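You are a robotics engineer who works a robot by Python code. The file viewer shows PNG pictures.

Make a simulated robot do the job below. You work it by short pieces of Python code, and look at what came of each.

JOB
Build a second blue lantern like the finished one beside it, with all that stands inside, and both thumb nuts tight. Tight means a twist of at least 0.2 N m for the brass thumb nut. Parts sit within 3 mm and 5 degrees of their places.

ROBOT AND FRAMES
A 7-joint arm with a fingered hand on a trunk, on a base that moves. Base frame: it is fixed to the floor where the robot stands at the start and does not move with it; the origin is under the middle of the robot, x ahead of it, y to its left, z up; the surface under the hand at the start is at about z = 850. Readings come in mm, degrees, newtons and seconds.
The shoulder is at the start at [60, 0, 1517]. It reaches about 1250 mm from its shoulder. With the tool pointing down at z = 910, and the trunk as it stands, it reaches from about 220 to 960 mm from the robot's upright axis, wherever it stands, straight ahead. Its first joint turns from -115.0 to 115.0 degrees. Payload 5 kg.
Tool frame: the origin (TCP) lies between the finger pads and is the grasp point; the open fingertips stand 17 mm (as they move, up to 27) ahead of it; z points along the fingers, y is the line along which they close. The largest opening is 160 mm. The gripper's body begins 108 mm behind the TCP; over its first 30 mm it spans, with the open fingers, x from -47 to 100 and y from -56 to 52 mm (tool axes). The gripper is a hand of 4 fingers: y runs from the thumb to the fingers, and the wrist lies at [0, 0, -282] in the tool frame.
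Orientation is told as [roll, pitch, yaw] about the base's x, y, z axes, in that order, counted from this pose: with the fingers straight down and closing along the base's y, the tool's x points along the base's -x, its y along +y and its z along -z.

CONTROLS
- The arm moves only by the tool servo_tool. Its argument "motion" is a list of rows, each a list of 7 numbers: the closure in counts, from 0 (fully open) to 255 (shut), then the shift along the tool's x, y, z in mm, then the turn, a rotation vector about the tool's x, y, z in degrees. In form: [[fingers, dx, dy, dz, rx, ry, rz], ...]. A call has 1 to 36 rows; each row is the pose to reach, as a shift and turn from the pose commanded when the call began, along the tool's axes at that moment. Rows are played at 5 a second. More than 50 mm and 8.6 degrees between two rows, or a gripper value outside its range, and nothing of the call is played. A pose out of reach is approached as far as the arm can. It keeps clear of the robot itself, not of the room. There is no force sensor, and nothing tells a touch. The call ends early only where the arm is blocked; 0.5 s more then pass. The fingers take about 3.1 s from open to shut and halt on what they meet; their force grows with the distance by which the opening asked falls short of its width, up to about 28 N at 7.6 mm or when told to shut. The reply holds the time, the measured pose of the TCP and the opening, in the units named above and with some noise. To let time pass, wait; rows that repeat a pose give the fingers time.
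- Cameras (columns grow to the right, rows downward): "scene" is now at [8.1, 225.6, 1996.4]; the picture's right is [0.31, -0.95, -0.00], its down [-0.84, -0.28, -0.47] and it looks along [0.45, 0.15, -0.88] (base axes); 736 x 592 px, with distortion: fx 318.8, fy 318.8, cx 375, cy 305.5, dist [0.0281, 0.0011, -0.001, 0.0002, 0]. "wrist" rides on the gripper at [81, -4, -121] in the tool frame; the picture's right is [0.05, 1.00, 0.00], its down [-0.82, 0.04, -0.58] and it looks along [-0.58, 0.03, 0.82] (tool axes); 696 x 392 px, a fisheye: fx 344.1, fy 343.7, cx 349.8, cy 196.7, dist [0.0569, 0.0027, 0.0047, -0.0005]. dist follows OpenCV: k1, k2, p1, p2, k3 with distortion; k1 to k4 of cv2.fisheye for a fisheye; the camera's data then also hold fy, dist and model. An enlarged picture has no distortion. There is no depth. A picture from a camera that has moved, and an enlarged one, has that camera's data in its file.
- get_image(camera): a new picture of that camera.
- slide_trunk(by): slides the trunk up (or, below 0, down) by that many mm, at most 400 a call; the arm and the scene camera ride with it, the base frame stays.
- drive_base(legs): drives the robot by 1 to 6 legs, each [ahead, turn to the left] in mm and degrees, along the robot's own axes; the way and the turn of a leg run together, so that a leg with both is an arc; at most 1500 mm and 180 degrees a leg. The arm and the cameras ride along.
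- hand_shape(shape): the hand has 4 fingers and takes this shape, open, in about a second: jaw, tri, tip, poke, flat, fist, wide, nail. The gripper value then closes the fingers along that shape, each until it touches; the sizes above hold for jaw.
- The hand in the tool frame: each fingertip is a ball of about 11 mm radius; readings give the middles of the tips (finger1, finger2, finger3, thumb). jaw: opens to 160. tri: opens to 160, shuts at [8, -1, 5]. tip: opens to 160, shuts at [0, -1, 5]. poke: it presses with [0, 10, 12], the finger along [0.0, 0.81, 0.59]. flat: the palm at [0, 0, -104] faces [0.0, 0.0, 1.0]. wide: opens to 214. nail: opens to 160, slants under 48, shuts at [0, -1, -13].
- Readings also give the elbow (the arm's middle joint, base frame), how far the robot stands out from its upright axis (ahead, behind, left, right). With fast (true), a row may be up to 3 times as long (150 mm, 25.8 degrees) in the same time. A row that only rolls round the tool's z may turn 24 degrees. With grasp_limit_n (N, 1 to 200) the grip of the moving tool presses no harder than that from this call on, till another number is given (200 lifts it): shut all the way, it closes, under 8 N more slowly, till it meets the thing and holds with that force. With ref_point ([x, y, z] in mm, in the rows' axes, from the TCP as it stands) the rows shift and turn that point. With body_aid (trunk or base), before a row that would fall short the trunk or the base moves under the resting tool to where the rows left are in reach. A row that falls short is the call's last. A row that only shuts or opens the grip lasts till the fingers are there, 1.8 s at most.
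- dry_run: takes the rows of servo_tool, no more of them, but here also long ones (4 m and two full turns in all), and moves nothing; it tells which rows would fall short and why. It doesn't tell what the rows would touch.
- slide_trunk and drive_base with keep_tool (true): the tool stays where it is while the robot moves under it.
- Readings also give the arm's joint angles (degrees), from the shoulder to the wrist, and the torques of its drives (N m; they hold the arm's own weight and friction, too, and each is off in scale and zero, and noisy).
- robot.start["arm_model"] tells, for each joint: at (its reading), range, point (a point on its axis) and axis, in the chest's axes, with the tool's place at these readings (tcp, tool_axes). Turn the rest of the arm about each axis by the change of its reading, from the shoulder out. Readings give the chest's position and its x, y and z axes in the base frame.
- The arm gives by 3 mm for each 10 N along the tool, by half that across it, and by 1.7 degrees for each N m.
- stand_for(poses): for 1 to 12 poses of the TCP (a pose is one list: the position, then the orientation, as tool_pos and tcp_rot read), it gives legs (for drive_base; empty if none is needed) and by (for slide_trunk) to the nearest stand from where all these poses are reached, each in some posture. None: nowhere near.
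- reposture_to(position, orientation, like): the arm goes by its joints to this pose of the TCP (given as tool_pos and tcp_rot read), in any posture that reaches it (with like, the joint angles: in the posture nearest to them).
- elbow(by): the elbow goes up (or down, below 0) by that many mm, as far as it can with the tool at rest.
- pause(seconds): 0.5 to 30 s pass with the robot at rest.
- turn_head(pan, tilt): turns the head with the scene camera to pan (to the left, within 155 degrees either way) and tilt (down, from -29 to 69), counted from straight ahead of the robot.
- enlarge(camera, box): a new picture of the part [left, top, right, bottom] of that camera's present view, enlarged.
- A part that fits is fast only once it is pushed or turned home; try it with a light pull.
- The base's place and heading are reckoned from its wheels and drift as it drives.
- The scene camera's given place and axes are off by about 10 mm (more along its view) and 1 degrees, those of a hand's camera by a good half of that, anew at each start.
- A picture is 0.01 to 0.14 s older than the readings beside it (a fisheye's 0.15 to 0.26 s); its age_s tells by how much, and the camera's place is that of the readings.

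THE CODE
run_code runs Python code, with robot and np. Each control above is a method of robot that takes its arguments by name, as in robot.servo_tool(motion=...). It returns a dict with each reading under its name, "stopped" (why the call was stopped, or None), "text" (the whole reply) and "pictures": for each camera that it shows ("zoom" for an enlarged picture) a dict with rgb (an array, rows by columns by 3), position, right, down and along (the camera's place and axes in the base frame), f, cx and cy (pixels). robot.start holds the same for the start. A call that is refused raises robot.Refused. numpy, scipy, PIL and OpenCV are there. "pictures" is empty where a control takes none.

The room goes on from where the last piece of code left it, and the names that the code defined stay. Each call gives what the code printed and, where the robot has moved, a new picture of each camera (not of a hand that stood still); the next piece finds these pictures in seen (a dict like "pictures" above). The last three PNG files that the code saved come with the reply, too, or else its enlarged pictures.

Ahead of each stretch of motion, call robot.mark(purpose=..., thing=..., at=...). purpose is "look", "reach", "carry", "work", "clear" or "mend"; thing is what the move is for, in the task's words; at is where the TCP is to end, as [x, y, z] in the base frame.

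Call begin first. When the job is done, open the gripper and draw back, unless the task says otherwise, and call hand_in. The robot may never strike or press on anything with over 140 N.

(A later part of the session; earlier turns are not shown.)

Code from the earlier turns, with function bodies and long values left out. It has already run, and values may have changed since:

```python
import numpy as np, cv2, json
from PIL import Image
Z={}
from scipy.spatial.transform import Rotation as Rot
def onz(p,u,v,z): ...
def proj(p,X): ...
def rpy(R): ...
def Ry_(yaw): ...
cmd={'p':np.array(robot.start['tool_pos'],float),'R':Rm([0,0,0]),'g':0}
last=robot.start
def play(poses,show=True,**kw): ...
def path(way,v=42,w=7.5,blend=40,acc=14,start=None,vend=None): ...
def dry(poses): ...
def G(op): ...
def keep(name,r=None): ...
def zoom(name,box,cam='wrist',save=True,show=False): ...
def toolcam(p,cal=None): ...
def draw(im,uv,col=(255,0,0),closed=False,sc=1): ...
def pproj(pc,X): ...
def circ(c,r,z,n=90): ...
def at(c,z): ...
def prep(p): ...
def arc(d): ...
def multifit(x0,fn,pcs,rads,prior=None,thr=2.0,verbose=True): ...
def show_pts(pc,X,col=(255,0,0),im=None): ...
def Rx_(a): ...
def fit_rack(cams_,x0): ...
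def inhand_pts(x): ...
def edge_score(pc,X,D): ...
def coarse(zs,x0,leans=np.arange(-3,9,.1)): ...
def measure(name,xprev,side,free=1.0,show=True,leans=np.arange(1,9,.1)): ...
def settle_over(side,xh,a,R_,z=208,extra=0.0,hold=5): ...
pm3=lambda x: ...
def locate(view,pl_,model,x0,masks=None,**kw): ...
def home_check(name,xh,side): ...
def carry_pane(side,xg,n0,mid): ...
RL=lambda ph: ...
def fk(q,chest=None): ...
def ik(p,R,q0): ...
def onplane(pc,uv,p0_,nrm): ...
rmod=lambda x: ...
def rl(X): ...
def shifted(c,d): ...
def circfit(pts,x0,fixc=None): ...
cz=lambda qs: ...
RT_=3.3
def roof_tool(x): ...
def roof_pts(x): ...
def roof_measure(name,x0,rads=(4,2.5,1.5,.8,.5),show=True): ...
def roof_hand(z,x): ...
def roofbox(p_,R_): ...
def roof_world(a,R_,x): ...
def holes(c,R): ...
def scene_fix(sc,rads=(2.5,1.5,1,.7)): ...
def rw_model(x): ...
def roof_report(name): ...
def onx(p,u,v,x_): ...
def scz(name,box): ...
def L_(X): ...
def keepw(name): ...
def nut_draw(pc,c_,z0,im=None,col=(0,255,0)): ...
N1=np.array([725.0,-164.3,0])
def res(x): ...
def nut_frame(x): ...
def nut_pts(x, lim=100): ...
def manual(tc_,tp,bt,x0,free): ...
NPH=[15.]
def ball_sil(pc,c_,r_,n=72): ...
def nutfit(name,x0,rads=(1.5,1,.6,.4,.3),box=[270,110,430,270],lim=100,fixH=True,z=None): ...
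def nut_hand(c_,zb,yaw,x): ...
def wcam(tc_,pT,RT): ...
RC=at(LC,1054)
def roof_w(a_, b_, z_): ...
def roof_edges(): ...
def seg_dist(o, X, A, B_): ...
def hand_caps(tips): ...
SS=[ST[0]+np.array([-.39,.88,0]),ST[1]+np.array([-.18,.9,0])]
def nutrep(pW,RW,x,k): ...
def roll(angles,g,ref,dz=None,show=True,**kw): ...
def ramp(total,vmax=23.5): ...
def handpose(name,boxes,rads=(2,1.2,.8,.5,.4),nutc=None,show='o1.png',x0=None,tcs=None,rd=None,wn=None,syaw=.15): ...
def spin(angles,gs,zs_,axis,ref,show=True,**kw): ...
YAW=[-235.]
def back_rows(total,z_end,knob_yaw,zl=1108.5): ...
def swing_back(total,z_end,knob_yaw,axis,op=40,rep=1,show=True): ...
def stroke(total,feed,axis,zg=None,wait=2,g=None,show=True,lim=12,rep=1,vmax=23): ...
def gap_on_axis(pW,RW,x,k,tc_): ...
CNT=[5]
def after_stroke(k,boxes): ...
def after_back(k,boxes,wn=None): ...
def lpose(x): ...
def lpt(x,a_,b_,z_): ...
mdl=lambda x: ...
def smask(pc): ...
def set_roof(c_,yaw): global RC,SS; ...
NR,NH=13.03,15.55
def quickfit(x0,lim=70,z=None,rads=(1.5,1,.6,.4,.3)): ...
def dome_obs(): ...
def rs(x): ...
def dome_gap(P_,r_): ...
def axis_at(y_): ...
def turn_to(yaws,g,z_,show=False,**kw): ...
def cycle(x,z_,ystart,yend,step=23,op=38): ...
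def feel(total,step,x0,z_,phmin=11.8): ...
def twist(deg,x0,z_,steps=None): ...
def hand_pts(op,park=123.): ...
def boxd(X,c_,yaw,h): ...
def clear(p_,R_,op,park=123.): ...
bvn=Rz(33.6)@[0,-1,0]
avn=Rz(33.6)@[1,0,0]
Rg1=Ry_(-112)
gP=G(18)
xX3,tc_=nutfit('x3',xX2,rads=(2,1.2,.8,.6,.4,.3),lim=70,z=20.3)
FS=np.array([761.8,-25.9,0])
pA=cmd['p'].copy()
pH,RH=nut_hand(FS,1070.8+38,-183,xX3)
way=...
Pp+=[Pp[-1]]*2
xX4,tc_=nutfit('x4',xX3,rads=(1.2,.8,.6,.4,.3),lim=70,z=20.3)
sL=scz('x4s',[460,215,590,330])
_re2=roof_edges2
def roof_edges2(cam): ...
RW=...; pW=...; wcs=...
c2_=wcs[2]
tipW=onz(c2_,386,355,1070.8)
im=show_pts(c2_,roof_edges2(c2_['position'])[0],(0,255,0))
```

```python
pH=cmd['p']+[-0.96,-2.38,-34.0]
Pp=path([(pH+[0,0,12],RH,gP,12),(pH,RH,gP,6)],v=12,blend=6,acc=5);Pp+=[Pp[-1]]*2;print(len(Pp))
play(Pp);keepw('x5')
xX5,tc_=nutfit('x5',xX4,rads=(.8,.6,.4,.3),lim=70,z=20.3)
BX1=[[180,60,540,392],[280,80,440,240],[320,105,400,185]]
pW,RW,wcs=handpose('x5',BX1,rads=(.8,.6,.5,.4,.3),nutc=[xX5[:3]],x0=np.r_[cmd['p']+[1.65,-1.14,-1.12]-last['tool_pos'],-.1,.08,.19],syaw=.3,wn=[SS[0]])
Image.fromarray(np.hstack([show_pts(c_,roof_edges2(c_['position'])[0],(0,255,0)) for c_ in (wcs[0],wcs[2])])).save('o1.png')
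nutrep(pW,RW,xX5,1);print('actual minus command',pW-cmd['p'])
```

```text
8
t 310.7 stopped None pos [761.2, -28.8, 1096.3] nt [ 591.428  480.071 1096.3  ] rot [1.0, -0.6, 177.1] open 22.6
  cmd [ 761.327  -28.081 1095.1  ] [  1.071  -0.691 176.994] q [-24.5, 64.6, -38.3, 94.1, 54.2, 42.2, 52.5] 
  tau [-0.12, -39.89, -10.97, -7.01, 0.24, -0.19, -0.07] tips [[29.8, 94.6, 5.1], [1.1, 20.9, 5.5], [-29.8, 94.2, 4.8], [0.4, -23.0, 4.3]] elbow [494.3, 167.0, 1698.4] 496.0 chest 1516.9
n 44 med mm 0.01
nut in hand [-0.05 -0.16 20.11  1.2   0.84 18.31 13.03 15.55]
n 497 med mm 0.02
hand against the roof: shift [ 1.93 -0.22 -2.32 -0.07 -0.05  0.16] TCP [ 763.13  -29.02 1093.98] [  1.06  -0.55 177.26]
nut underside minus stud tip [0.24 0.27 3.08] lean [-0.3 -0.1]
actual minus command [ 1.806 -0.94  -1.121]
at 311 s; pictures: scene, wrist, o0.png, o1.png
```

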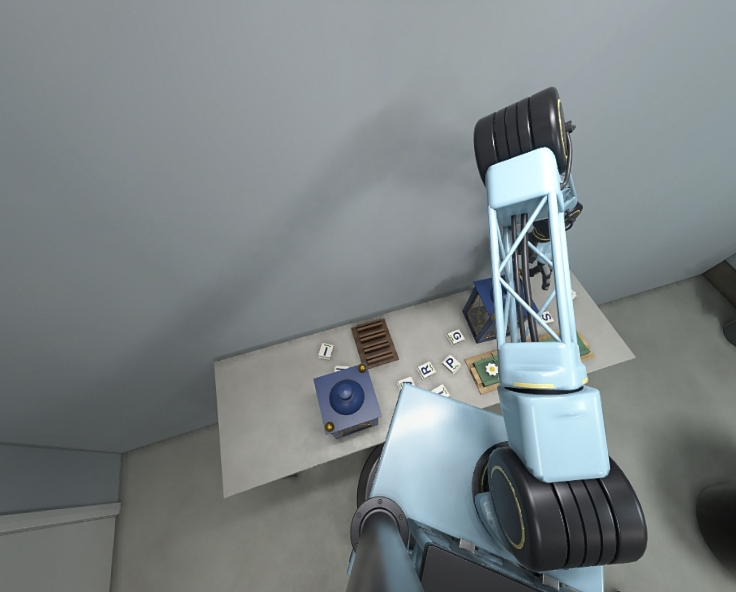

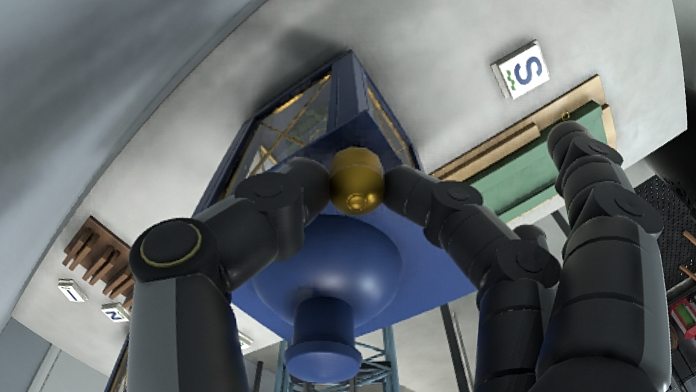

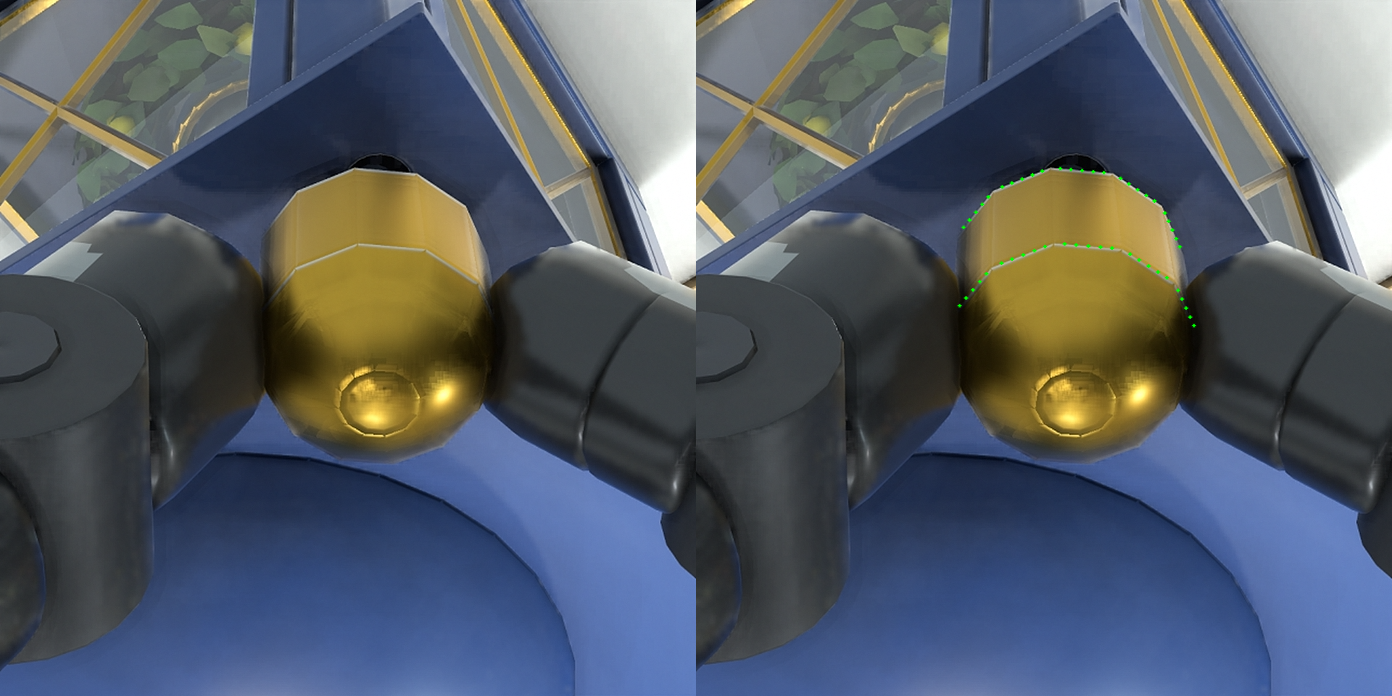

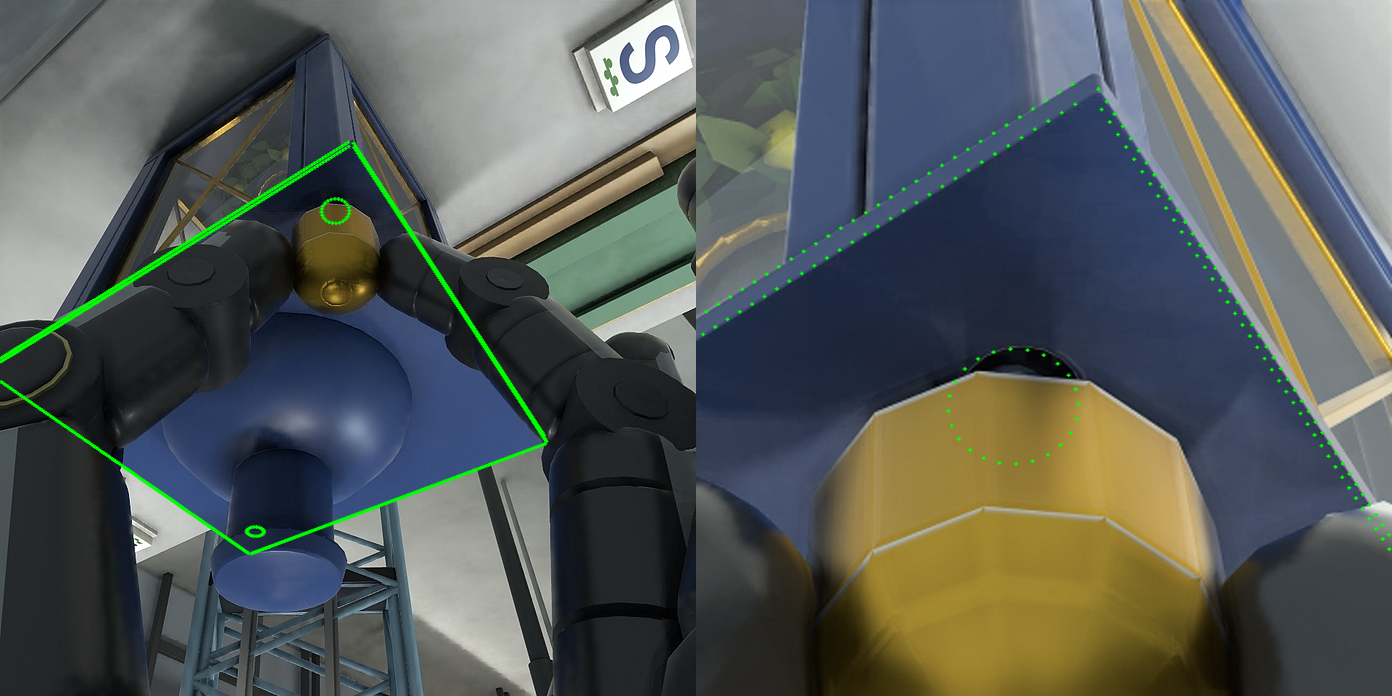

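```python
pA=cmd['p']+[-0.2,-0.55,0];z_free=last['tool_pos'][2]-cmd['p'][2]
play([(pA+[0,0,-z_],RH,gP) for z_ in (1,2.5,4,5.5,6.5,6.5)]);keep('x6')
xX6,tc_=nutfit('x6',xX5,rads=(1,.8,.6,.4,.3),lim=70,z=20.3)
ok=last['tool_pos'][2]-cmd['p'][2]<z_free+1.6 and abs(xX6[4]-xX5[4])<3 and abs(xX6[3]-xX5[3])<3
print('enters',ok)
if ok:
    play([(pA+[0,0,-z_],RH,gP) for z_ in (8,10,11.5,13,14.2,14.2,14.2)]);keepw('x7')
    xX7,tc_=nutfit('x7',xX6,rads=(1,.8,.6,.4,.3),lim=70,z=20.3)
    pW,RW,wcs=handpose('x7',BX1,rads=(1.2,.8,.6,.5,.4,.3),nutc=[xX7[:3]],x0=np.array([1.8,-.3,-2.2,-.1,0,.17]),syaw=.3,wn=[SS[0]])
    Image.fromarray(np.hstack([show_pts(c_,roof_edges2(c_['position'])[0],(0,255,0)) for c_ in (wcs[0],wcs[2])])).save('o1.png')
    nutrep(pW,RW,xX7,1);print('actual minus command',pW-cmd['p'])
```

```text
t 312.0 stopped None pos [760.7, -28.1, 1089.2] nt [ 591.448  479.211 1089.2  ] rot [1.0, -0.6, 177.1] open 22.6
  cmd [ 761.127  -28.631 1088.6  ] [  1.071  -0.691 176.994] q [-24.3, 65.0, -38.0, 93.9, 54.4, 41.9, 52.4] 
  tau [0.07, -40.31, -11.82, -6.78, 0.13, 0.02, 0.14] tips [[29.8, 94.6, 5.1], [1.1, 20.9, 5.5], [-29.8, 94.2, 4.8], [0.4, -23.0, 4.3]] elbow [498.9, 165.8, 1695.5] 499.0 chest 1516.9
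n 42 med mm 0.01
nut in hand [-0.07 -0.15 20.13  1.17  0.85 18.31 13.03 15.55]
enters True
t 313.5 stopped None pos [760.8, -28.7, 1082.1] nt [ 591.168  479.751 1082.1  ] rot [1.1, -0.5, 177.1] open 22.1
  cmd [ 761.127  -28.631 1080.9  ] [  1.071  -0.691 176.994] q [-24.0, 65.6, -37.5, 93.6, 54.7, 41.4, 52.2] 
  tau [-0.94, -39.21, -10.17, -7.13, 0.4, -0.27, 0.08] tips [[29.8, 94.6, 5.1], [1.1, 20.9, 5.5], [-29.8, 94.2, 4.8], [0.4, -23.0, 4.3]] elbow [499.2, 165.6, 1691.8] 499.0 chest 1516.9
n 38 med mm 0.01
nut in hand [-0.07 -0.02 19.93  1.28  1.44 18.05 13.03 15.55]
n 431 med mm 0.03
hand against the roof: shift [ 1.55 -0.5  -1.55 -0.11  0.02  0.19] TCP [ 762.35  -29.2  1080.55] [  1.21  -0.51 177.29]
nut underside minus stud tip [ -0.55  -0.09 -10.17] lean [-0.9 -0. ]
actual minus command [ 1.223 -0.567 -0.348]
at 314 s; pictures: scene, wrist, o0.png, o1.png
```

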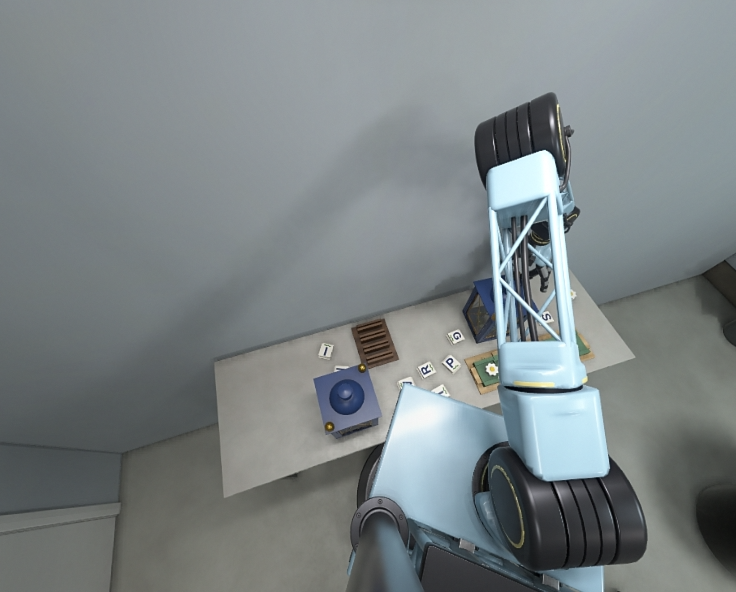

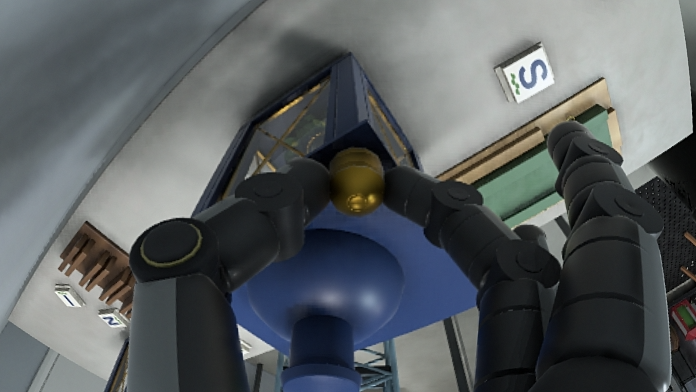

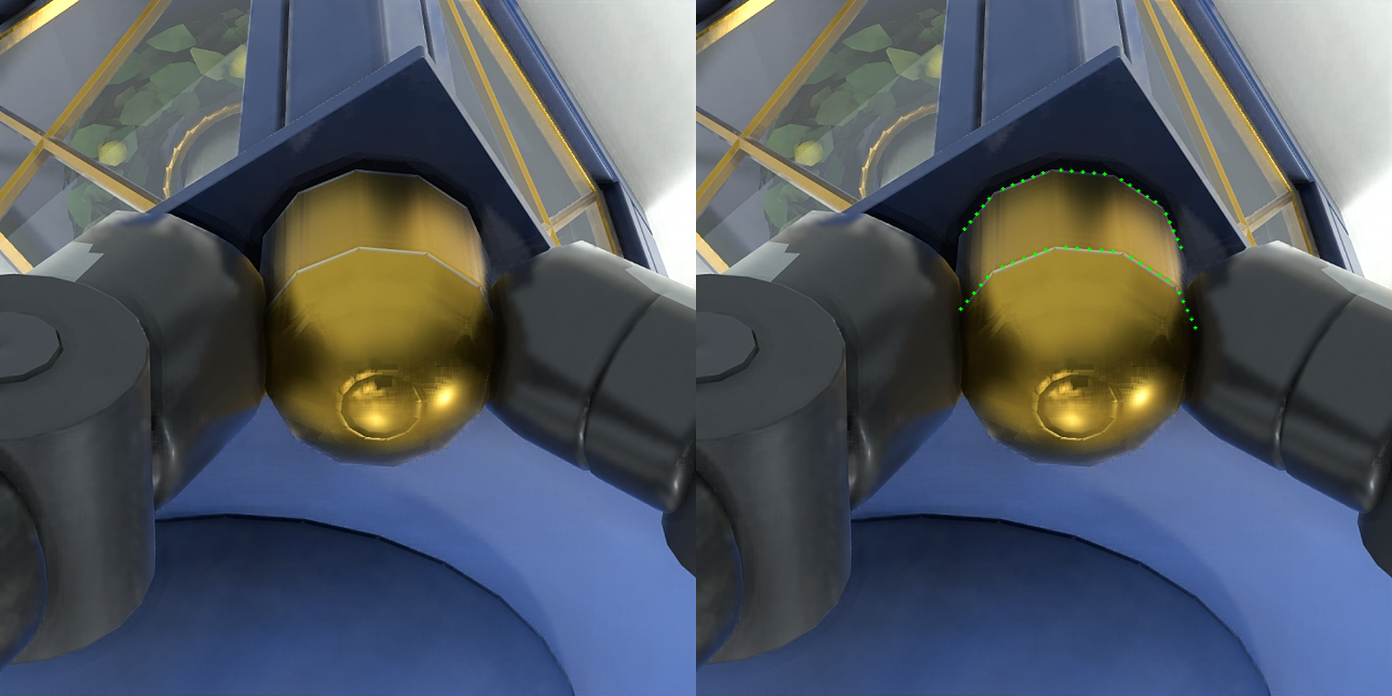

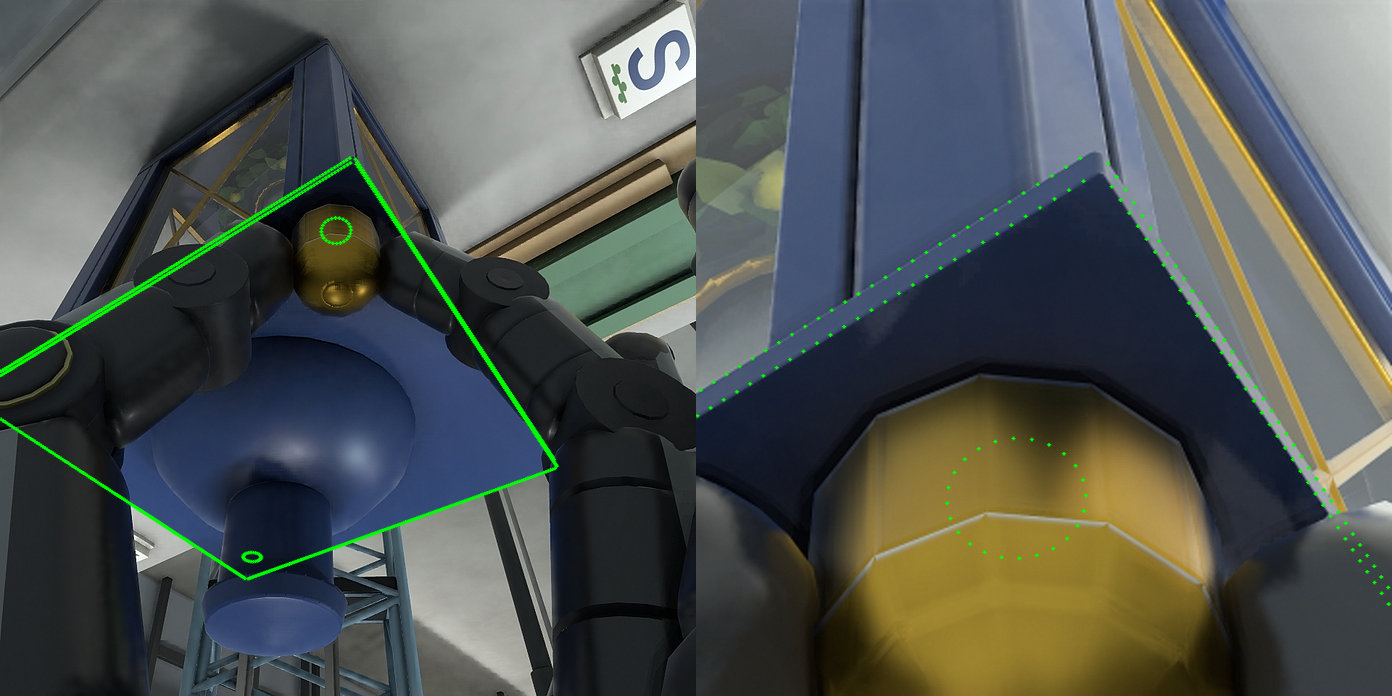

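```python
AXf=cmd['p']+cmd['R']@[-0.3,0.2,5];print(AXf)
LCc=at(AXf,0)-(SS[1]-at(RC,0));print(LCc)
for yw in (185,180,177,150,140,135,130,125):
    c_=clear(at(AXf,1080),Ry_(yw),24,95);c2_=clear(at(AXf,1080),Ry_(yw),38,123);print(yw,[(a,c_[a],c2_[a]) for a in('dome','knob','wall')])
# thumb and finger joints of the open tip shape, from the picture taken then
tw=toolcam(Z['tipw'])
print('thumb DIP',onx(tw,179,180,14).round(1),'PIP',onx(tw,138,254,15).round(1),'finger DIP',onx(tw,541,206,12.5).round(1),'finger1 DIP',onx(tw,616,160,42.5).round(1),'PIP',onx(tw,643,208,42.5).round(1))
Image.fromarray(Z['tipw']['rgb']).resize((1392,784),Image.LANCZOS).save('o0.png')
```

```text
[ 760.752  -28.905 1075.908]
[669.085 -10.659   0.   ]
185 [('dome', 28.1, 28.3), ('knob', 53.2, 53.9), ('wall', 10.2, 10.2)]
180 [('dome', 30.2, 30.9), ('knob', 56.0, 56.0), ('wall', 13.8, 13.8)]
177 [('dome', 31.4, 32.5), ('knob', 55.7, 55.7), ('wall', 16.3, 16.3)]
150 [('dome', 26.9, 28.3), ('knob', 34.1, 40.9), ('wall', 32.0, 29.5)]
140 [('dome', 12.7, 23.4), ('knob', 21.7, 28.9), ('wall', 29.9, 26.1)]
135 [('dome', 5.7, 21.0), ('knob', 15.6, 23.2), ('wall', 28.9, 25.1)]
130 [('dome', -1.0, 18.6), ('knob', 9.3, 16.2), ('wall', 28.4, 24.6)]
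125 [('dome', -7.3, 16.4), ('knob', 2.2, 9.1), ('wall', 28.4, 24.5)]
thumb DIP [ 14.  -69.9 -15. ] PIP [ 15.  -66.2 -56.4] finger DIP [ 12.5  73.4 -19. ] finger1 DIP [ 42.5  87.5 -31.4] PIP [ 42.5  76.2 -59.6]
at 314 s; pictures: o0.png
```

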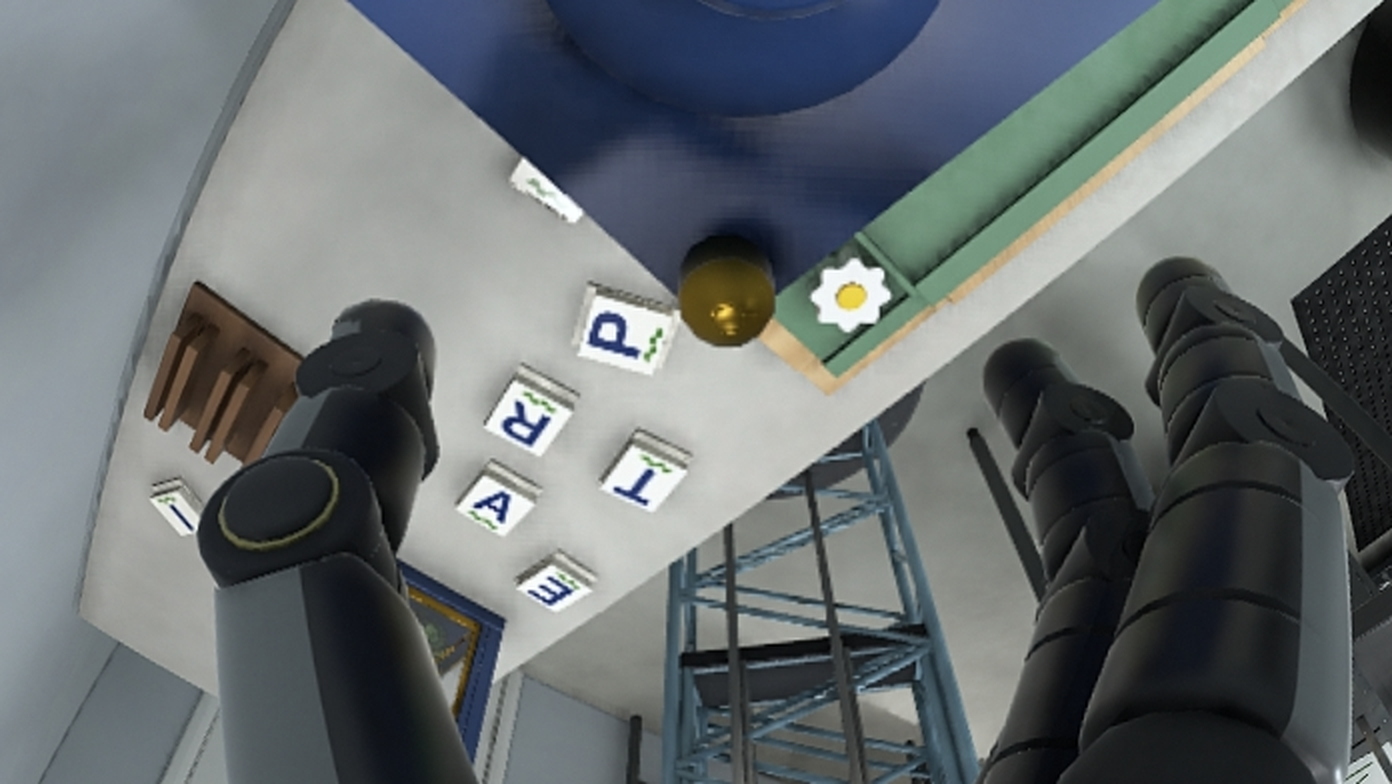

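```python
robot.mark(purpose='work',thing='second brass thumb nut',at=[761,-29,1079])
CT=np.array([-0.3,0.2,5.]);R_a=cmd['R'].copy();tilt=Rot.from_matrix(Ry_(177).T@R_a).as_rotvec();Pp=[]
for y_,s_ in ((177,0),(173,.15),(166,.35),(158,.55),(150,.75),(143,.9),(138,1),(138,1),(138,1)):
    R_=Ry_(y_)@Rot.from_rotvec(tilt*(1-s_)).as_matrix();Pp.append((AXf+[0,0,-1.3]-R_@CT,R_,gP))
play(Pp);YAW[0]=138-360.;keepw('x8')
xX8,tc_=nutfit('x8',np.r_[xX7[:3],0,0,xX7[5]],rads=(1.2,.8,.6,.4,.3),lim=70,z=20.0)
pW,RW,wcs=handpose('x8',BX1,rads=(2,1.2,.8,.6,.5,.4,.3),nutc=[xX8[:3]],x0=np.array([1.6,-.5,-1.8,-.1,0,.17]),syaw=.5,wn=[SS[0]])
Image.fromarray(np.hstack([show_pts(c_,roof_edges2(c_['position'])[0],(0,255,0)) for c_ in (wcs[0],wcs[2])])).save('o1.png')
nutrep(pW,RW,xX8,1);print('actual minus command',pW-cmd['p'])
```

```text
t 315.4 stopped None pos [761.0, -28.5, 1081.6] nt [ 591.448  479.711 1081.6  ] rot [0.1, 0.0, 138.1] open 22.3
  cmd [ 761.109  -28.957 1079.608] [  0.   0. 138.] q [-27.3, 68.3, -43.3, 94.0, 63.0, 45.5, 86.0] 
  tau [0.64, -36.87, -11.82, -5.97, 0.11, -0.52, -0.05] tips [[29.8, 94.6, 5.1], [0.2, 20.5, 5.1], [-29.8, 94.2, 4.8], [0.4, -23.0, 4.3]] elbow [498.4, 193.4, 1671.7] 515.0 chest 1516.3
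n 48 med mm 0.01
nut in hand [-0.21 -0.01 19.38  0.4   0.81 17.23 13.03 15.55]
n 705 med mm 0.03
hand against the roof: shift [ 1.02 -0.58 -2.96  0.08  0.22  0.37] TCP [ 762.02  -29.08 1078.64] [  0.19  -0.22 138.47]
nut underside minus stud tip [ -0.86   0.56 -11.54] lean [-0.6  0.2]
actual minus command [ 0.911 -0.126 -0.965]
at 315 s; pictures: scene, wrist, o0.png, o1.png
```

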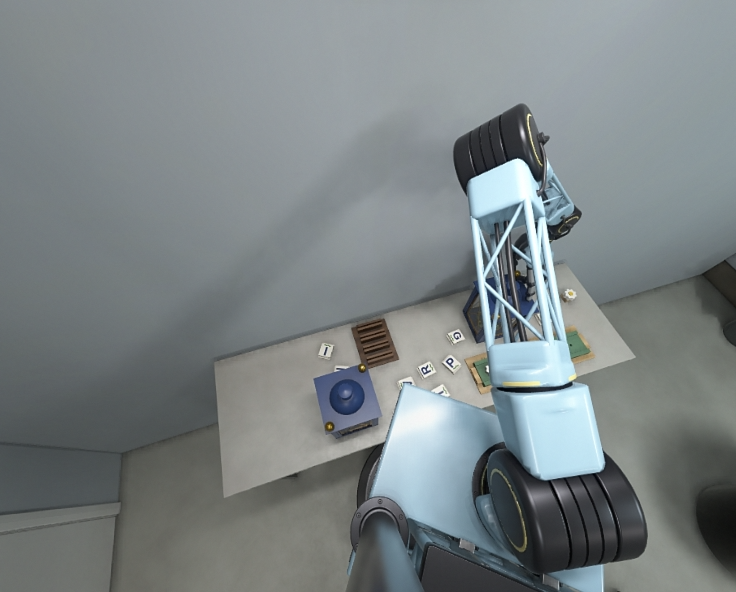

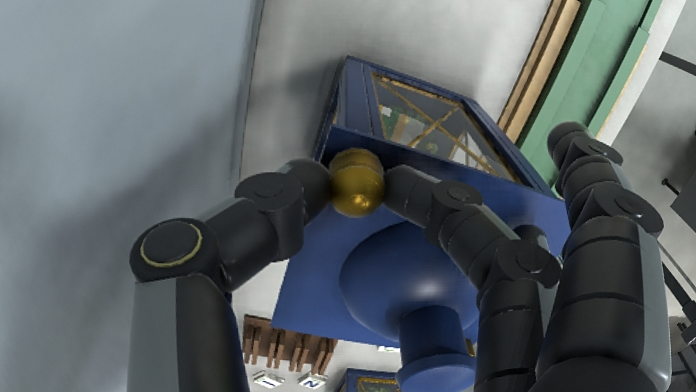

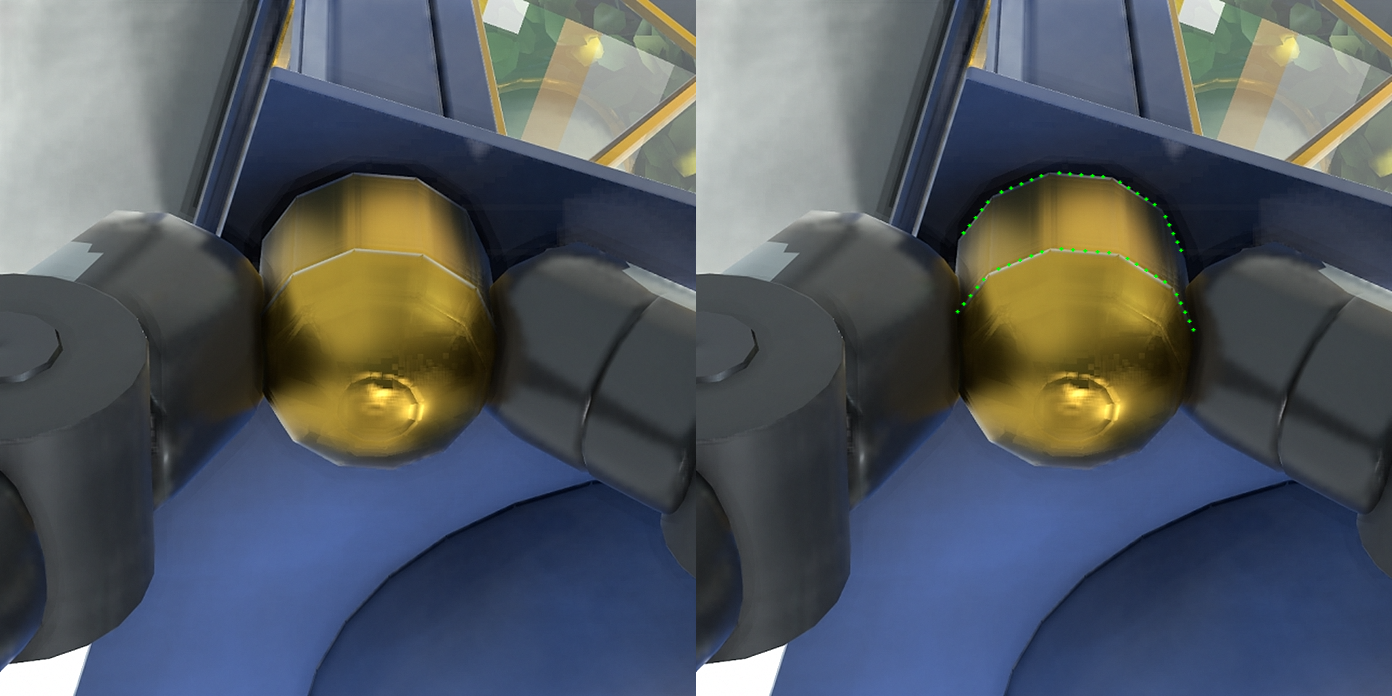

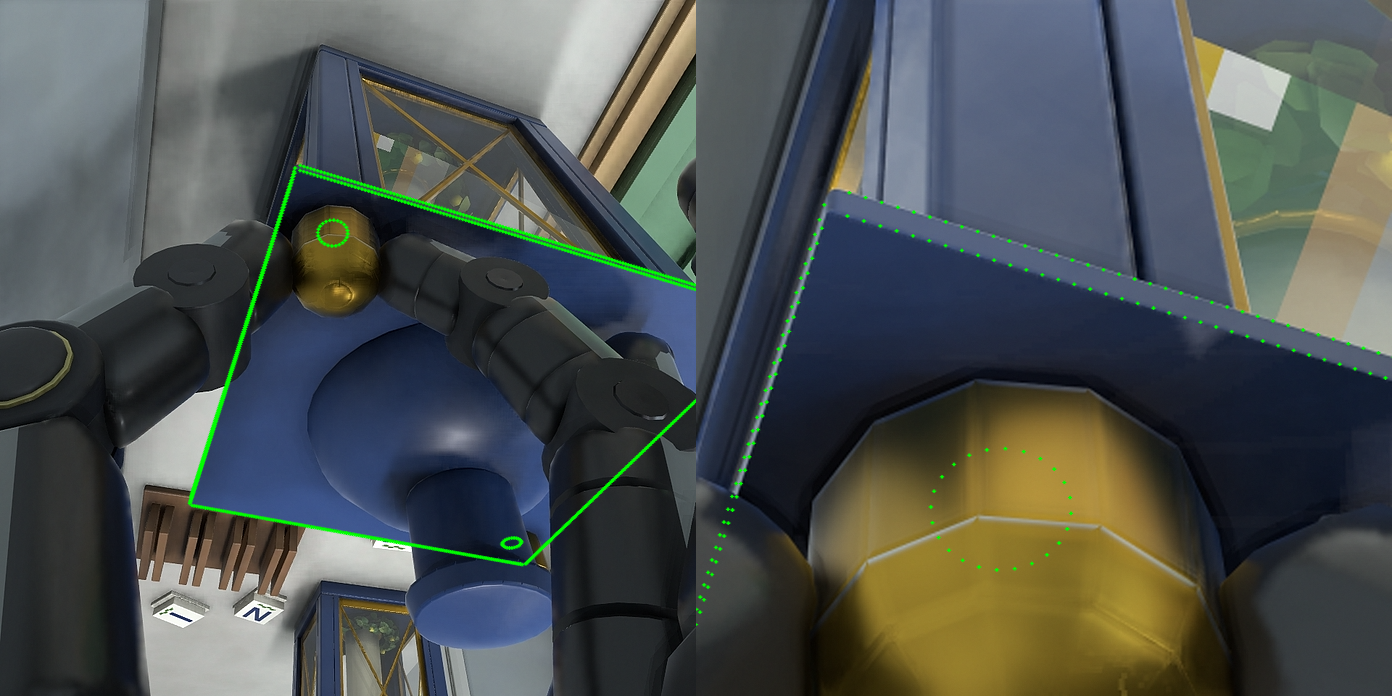

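```python
pA=cmd['p'].copy();RA_=cmd['R'].copy()
play([(pA+[0,0,.5],RA_,G(40))],show=False)
Pp=[]
for i in range(1,8):
    op=40+8*i;R_=Ry_(138+27*i/7);Pp.append((at(AXf,1080.0)-R_@[0,-(13+op/2)+33-1.5*i/7,0],R_,G(op)))
Pp+=[Pp[-1]]*3
print([min(clear(p_,R_,160*(1-g_/255)).values()) for p_,R_,g_ in Pp])
play(Pp);YAW[0]=165-360.;keepw('y1')
zn=zoom('y1z',[150,90,370,310],save=False);Image.fromarray(zn['rgb']).save('o0.png')
```

```text
[5.7, 5.7, 7.1, 8.7, 8.0, 7.4, 6.9, 6.9, 6.9, 6.9]
t 319.6 stopped None pos [754.2, -57.6, 1081.0] nt [ 568.538  498.899 1081.   ] rot [0.0, 0.0, 165.0] open 97.4
  cmd [ 753.117  -57.399 1080.   ] [  0.   0. 165.] q [-22.4, 65.9, -39.0, 95.1, 59.2, 42.1, 57.8] 
  tau [0.29, -38.76, -10.79, -7.08, 0.3, -0.15, 0.07] tips [[30.6, 122.2, -12.6], [0.1, 58.1, 6.9], [-30.3, 123.7, -13.6], [0.1, -61.7, 3.4]] elbow [504.2, 152.1, 1687.2] 495.0 chest 1516.7
at 320 s; pictures: scene, wrist, o0.png
```

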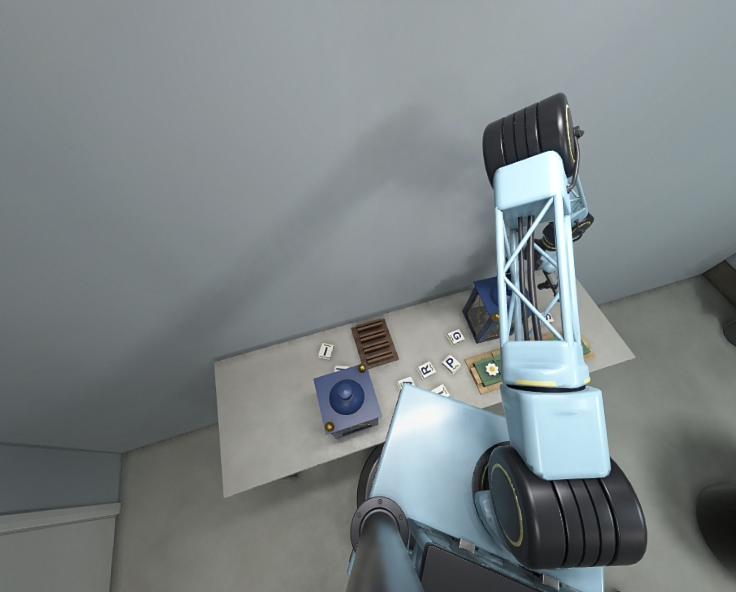

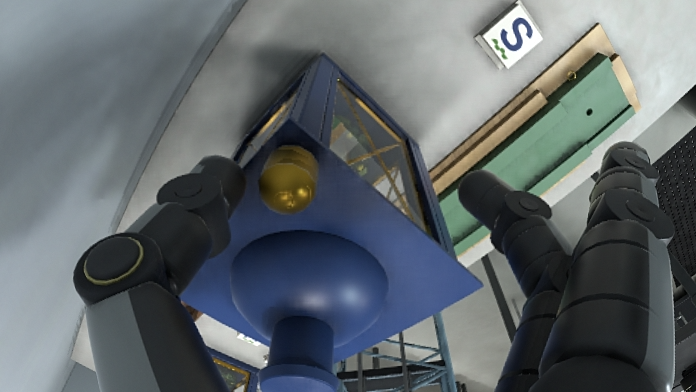

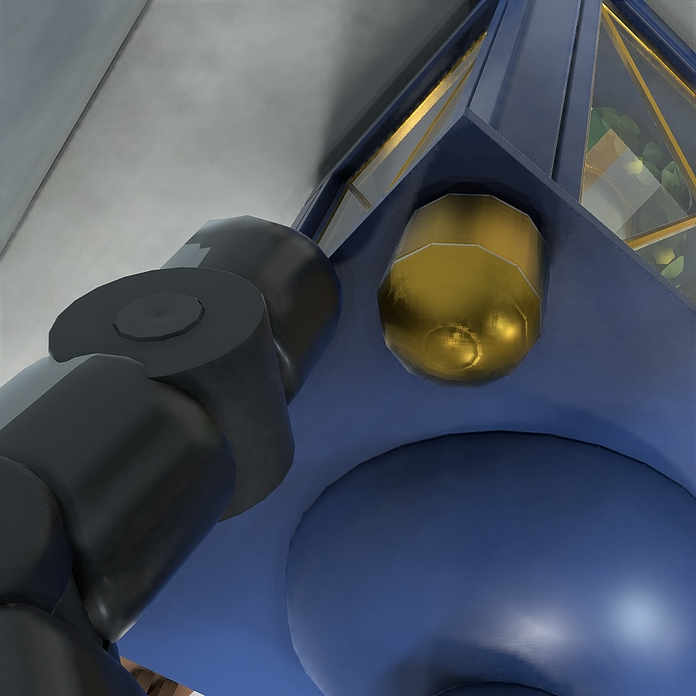

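```python
ty=toolcam(prep(zn));print('thumb DIP',onx(ty,159,315,15).round(1))
xY,tc_=nutfit('y1',np.array([0,-29.5,19.5,0,0,14.2]),rads=(2,1.2,.8,.6,.4,.3),box=[220,110,360,250],lim=100,z=19.3)
BX2=[[150,60,510,392],[220,100,400,280]]
_hc=hand_caps
def hand_caps(tips):
    if tips[3][1]<-45:
        t_=tips[3][1];f_=tips[1][1]
        return [([0,t_,4],[0,t_,-19],14.5),([0,t_,-19],[0,-68,-54],19),([0,-68,-54],[0,-40,-110],21),([0,f_,6],[0,f_+3,-18],13),([0,f_+3,-18],[0,66,-55],17),([30,123,-13],[30,80,-58],15),([30,80,-58],[30,36,-108],19)]
    return _hc(tips)
pW,RW,wcs=handpose('y1',BX2,rads=(1.5,1,.8,.6,.5,.4,.3),nutc=[xY[:3]],x0=np.r_[cmd['p']+[1.4,-.5,-1]-last['tool_pos'],-.05,.05,.2],syaw=.3,wn=[SS[0]])
nutrep(pW,RW,xY,1);gap_on_axis(pW,RW,xY,1,tc_);print('actual minus command',pW-cmd['p'],'stud in tool',(at(SS[1],1065)-pW)@RW)
im=ty['rgb'].copy();draw(im,proj(ty,ball_sil(ty,(0,-61.3,4),13)),(0,255,0));Image.fromarray(im).save('o2.png')
```

```text
thumb DIP [ 15.  -62.6 -22.3]
n 56 med mm 0.02
nut in hand [  0.03 -30.01  18.65  -0.37   0.7   13.93  13.03  15.55]
n 594 med mm 0.04
hand against the roof: shift [ 1.17 -0.8  -0.68 -0.09  0.06  0.4 ] TCP [ 755.37  -58.4  1080.32] [  0.1   -0.03 165.4 ]
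nut underside minus stud tip [ 0.31  0.1  -9.18] lean [-0.5  0.6]
scale 1.0025 gap by axis 3.98 side miss [0.12 0.21] gap by size 4.32
actual minus command [ 2.255 -0.997  0.324] stud in tool [ -0.246 -29.826  15.27 ]
at 320 s; pictures: o0.png, o1.png, o2.png
```

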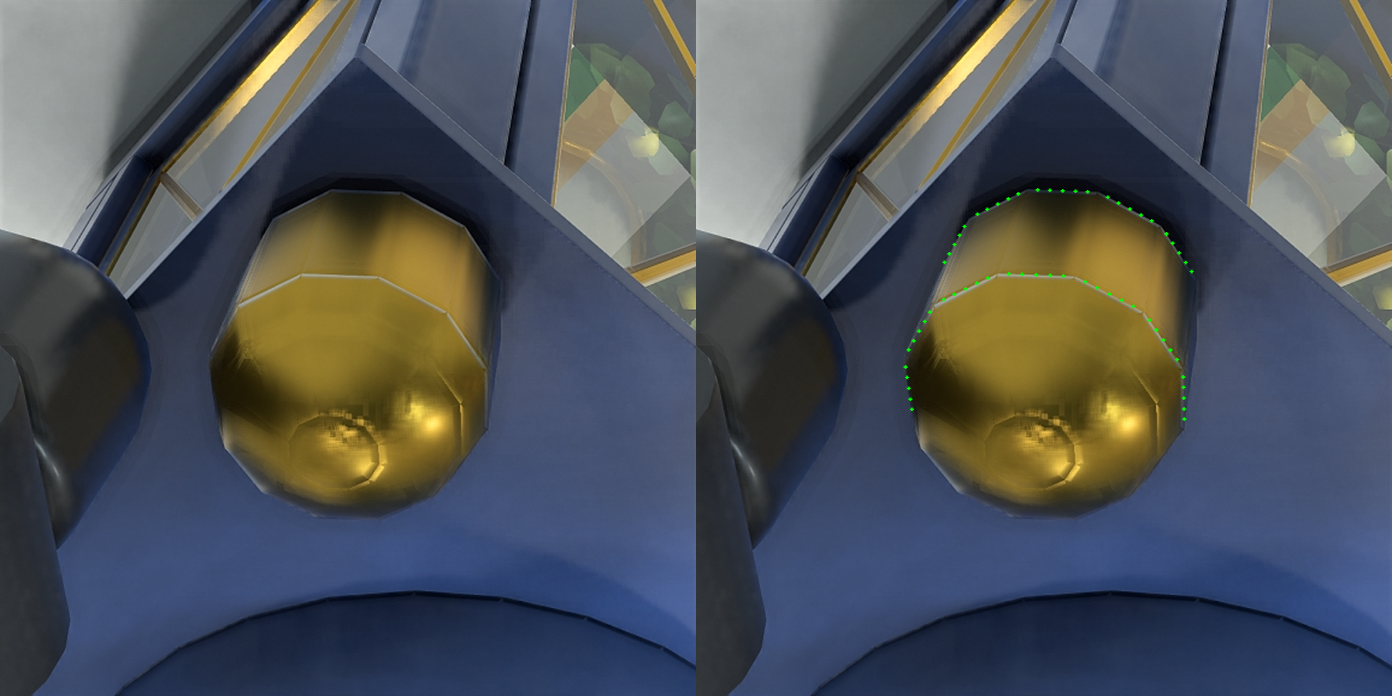

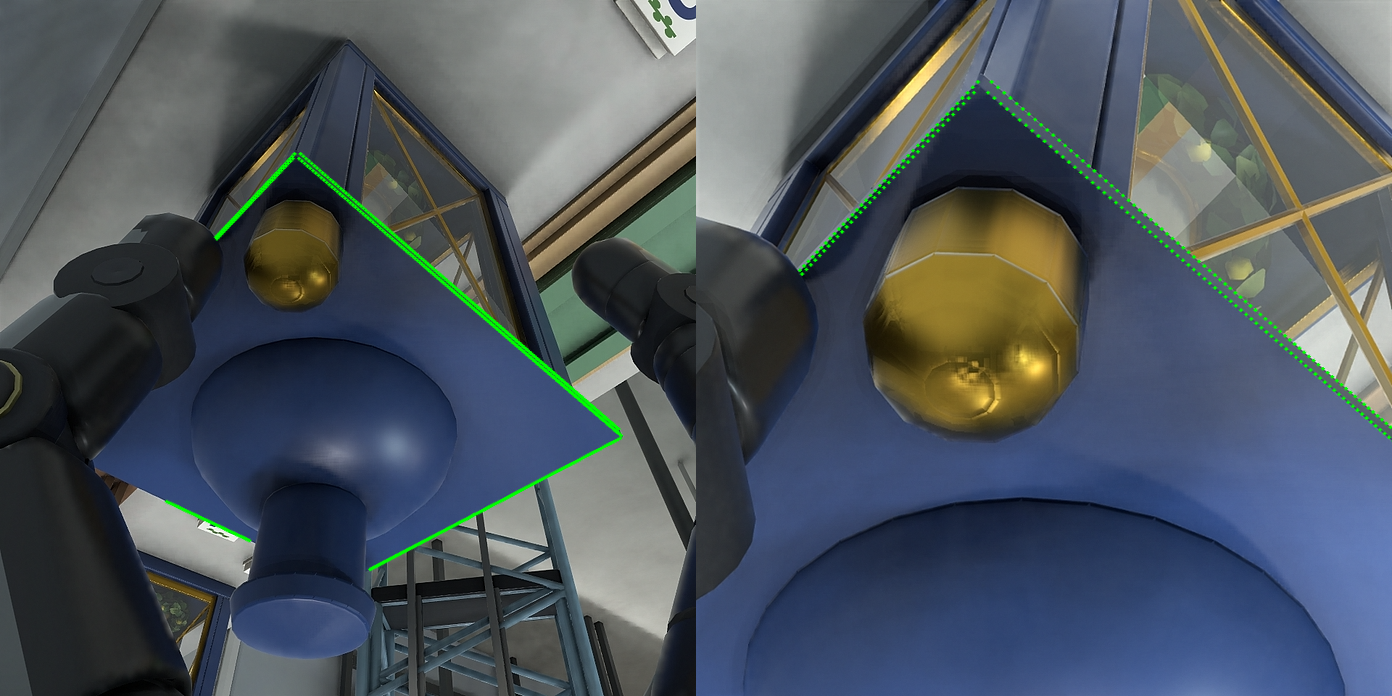

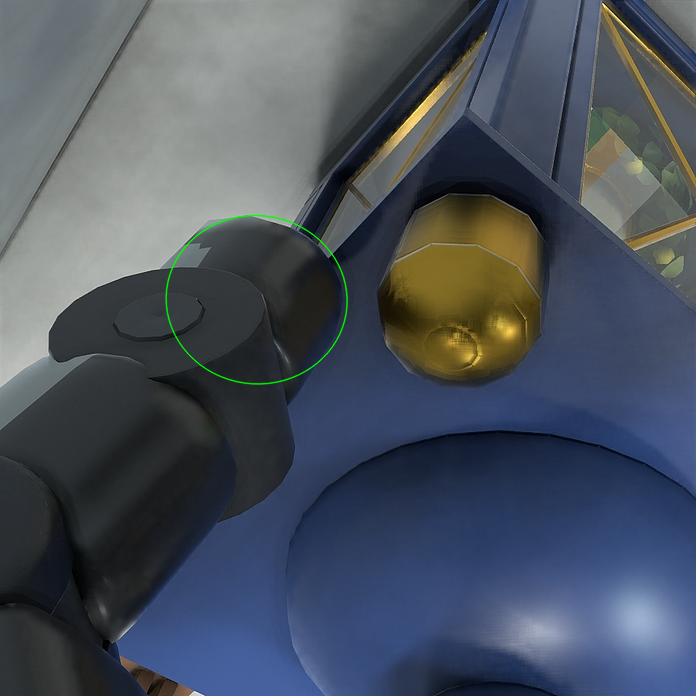

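```python
Ro=cmd['R'].copy();gO=cmd['g'];CO=cmd['p']+Ro@[-0.1,32.1,0];TH=[75.];tau0=np.array([.27,-.15])
def opose(th,rho,z_): return (at(CO+rho*np.array([np.cos(np.radians(th)),np.sin(np.radians(th)),0]),z_),Ro,gO)
def ocheck(ph_pred,z_=18.6,show=True):
    d=Ro.T@(CO-cmd['p'])+[0,-62,0];u,v=proj(toolcam(Z['y1w']),[d[0],d[1],10])[0]
    CNT[0]+=1;nm='t%d'%CNT[0];keep(nm);best=None
    zn=zoom(nm+'z',[u-70,v-70,u+70,v+70],save=False);tc_=toolcam(prep(zn));NPH[0]=15
    # coarse search over the phase and the place, by the strength of the edges
    from scipy.ndimage import map_coordinates
    gm=np.hypot(*np.gradient(sum(tc_['_g1'])))
    for ph in np.arange(0,30,2.):
        for dx in np.arange(-3,3.1,.5):
            for dy in np.arange(-3,3.1,.5):
                uv=pproj(tc_,nut_pts(np.array([d[0]+dx,d[1]+dy,z_,0,0,ph]),75)[0]);sc_=np.sqrt(map_coordinates(gm,uv.T[::-1],order=1)).mean()
                if best is None or sc_>best[0]: best=(sc_,dx,dy,ph)
    x0=np.array([d[0]+best[1],d[1]+best[2],z_,0,0,best[3],NR,NH])
    x=multifit(x0,lambda x:nut_pts(x,75),[tc_],[.6,.4,.3],prior=lambda x:np.r_[(x[6]-NR)*50,(x[7]-NH)*50,x[3]*3,x[4]*3,(x[2]-z_)*2],verbose=False)
    t_=np.array(last['joint torques'][4:6])-tau0;load=np.hypot(t_[0]/np.sin(np.radians(last['joint angles'][5])),t_[1])/.287
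    print('angle',TH[0],'nut',x[:3].round(2),'phase',(x[5]%30).round(1),'expected',round(ph_pred%30,1),'thumb to axis',np.hypot(x[0],x[1]+62).round(2),'side load N',load.round(1),'read-cmd',(np.array(last['tool_pos'])-cmd['p']).round(1),'tips',last['fingertips'][3])
    if show: Image.fromarray(np.hstack([tc_['rgb'],show_pts(tc_,nut_pts(x,75)[0],(0,255,0))])).save('o0.png')
    return x
zO=1079.3
play([opose(75,r_,zO) for r_ in (29.5,26.5,24.6,24,24,24)],show=False);xo1=ocheck(13.9)
play([opose(t_,24,zO) for t_ in (72,68,68,68)],show=False);TH[0]=68;xo2=ocheck(xo1[5]+14)
play([opose(t_,24,zO) for t_ in (64,58,55,55,55)],show=False);TH[0]=55;xo3=ocheck(xo2[5]+26)
```

```text
angle 75.0 nut [ -0.44 -37.31  18.06] phase 14.2 expected 13.9 thumb to axis 24.69 side load N 1.2 read-cmd [0.8 0.3 0.6] tips [0.1, -61.7, 3.4]
angle 68 nut [ -2.5  -38.02  17.89] phase 13.9 expected 28.2 thumb to axis 24.11 side load N 2.7 read-cmd [-0.8 -0.1  0.5] tips [0.1, -61.7, 3.4]
angle 55 nut [ -7.74 -37.93  18.05] phase 21.1 expected 9.9 thumb to axis 25.28 side load N 2.7 read-cmd [0.3 0.8 0.5] tips [0.2, -61.0, 4.6]
at 323 s; pictures: scene, wrist, o0.png
```

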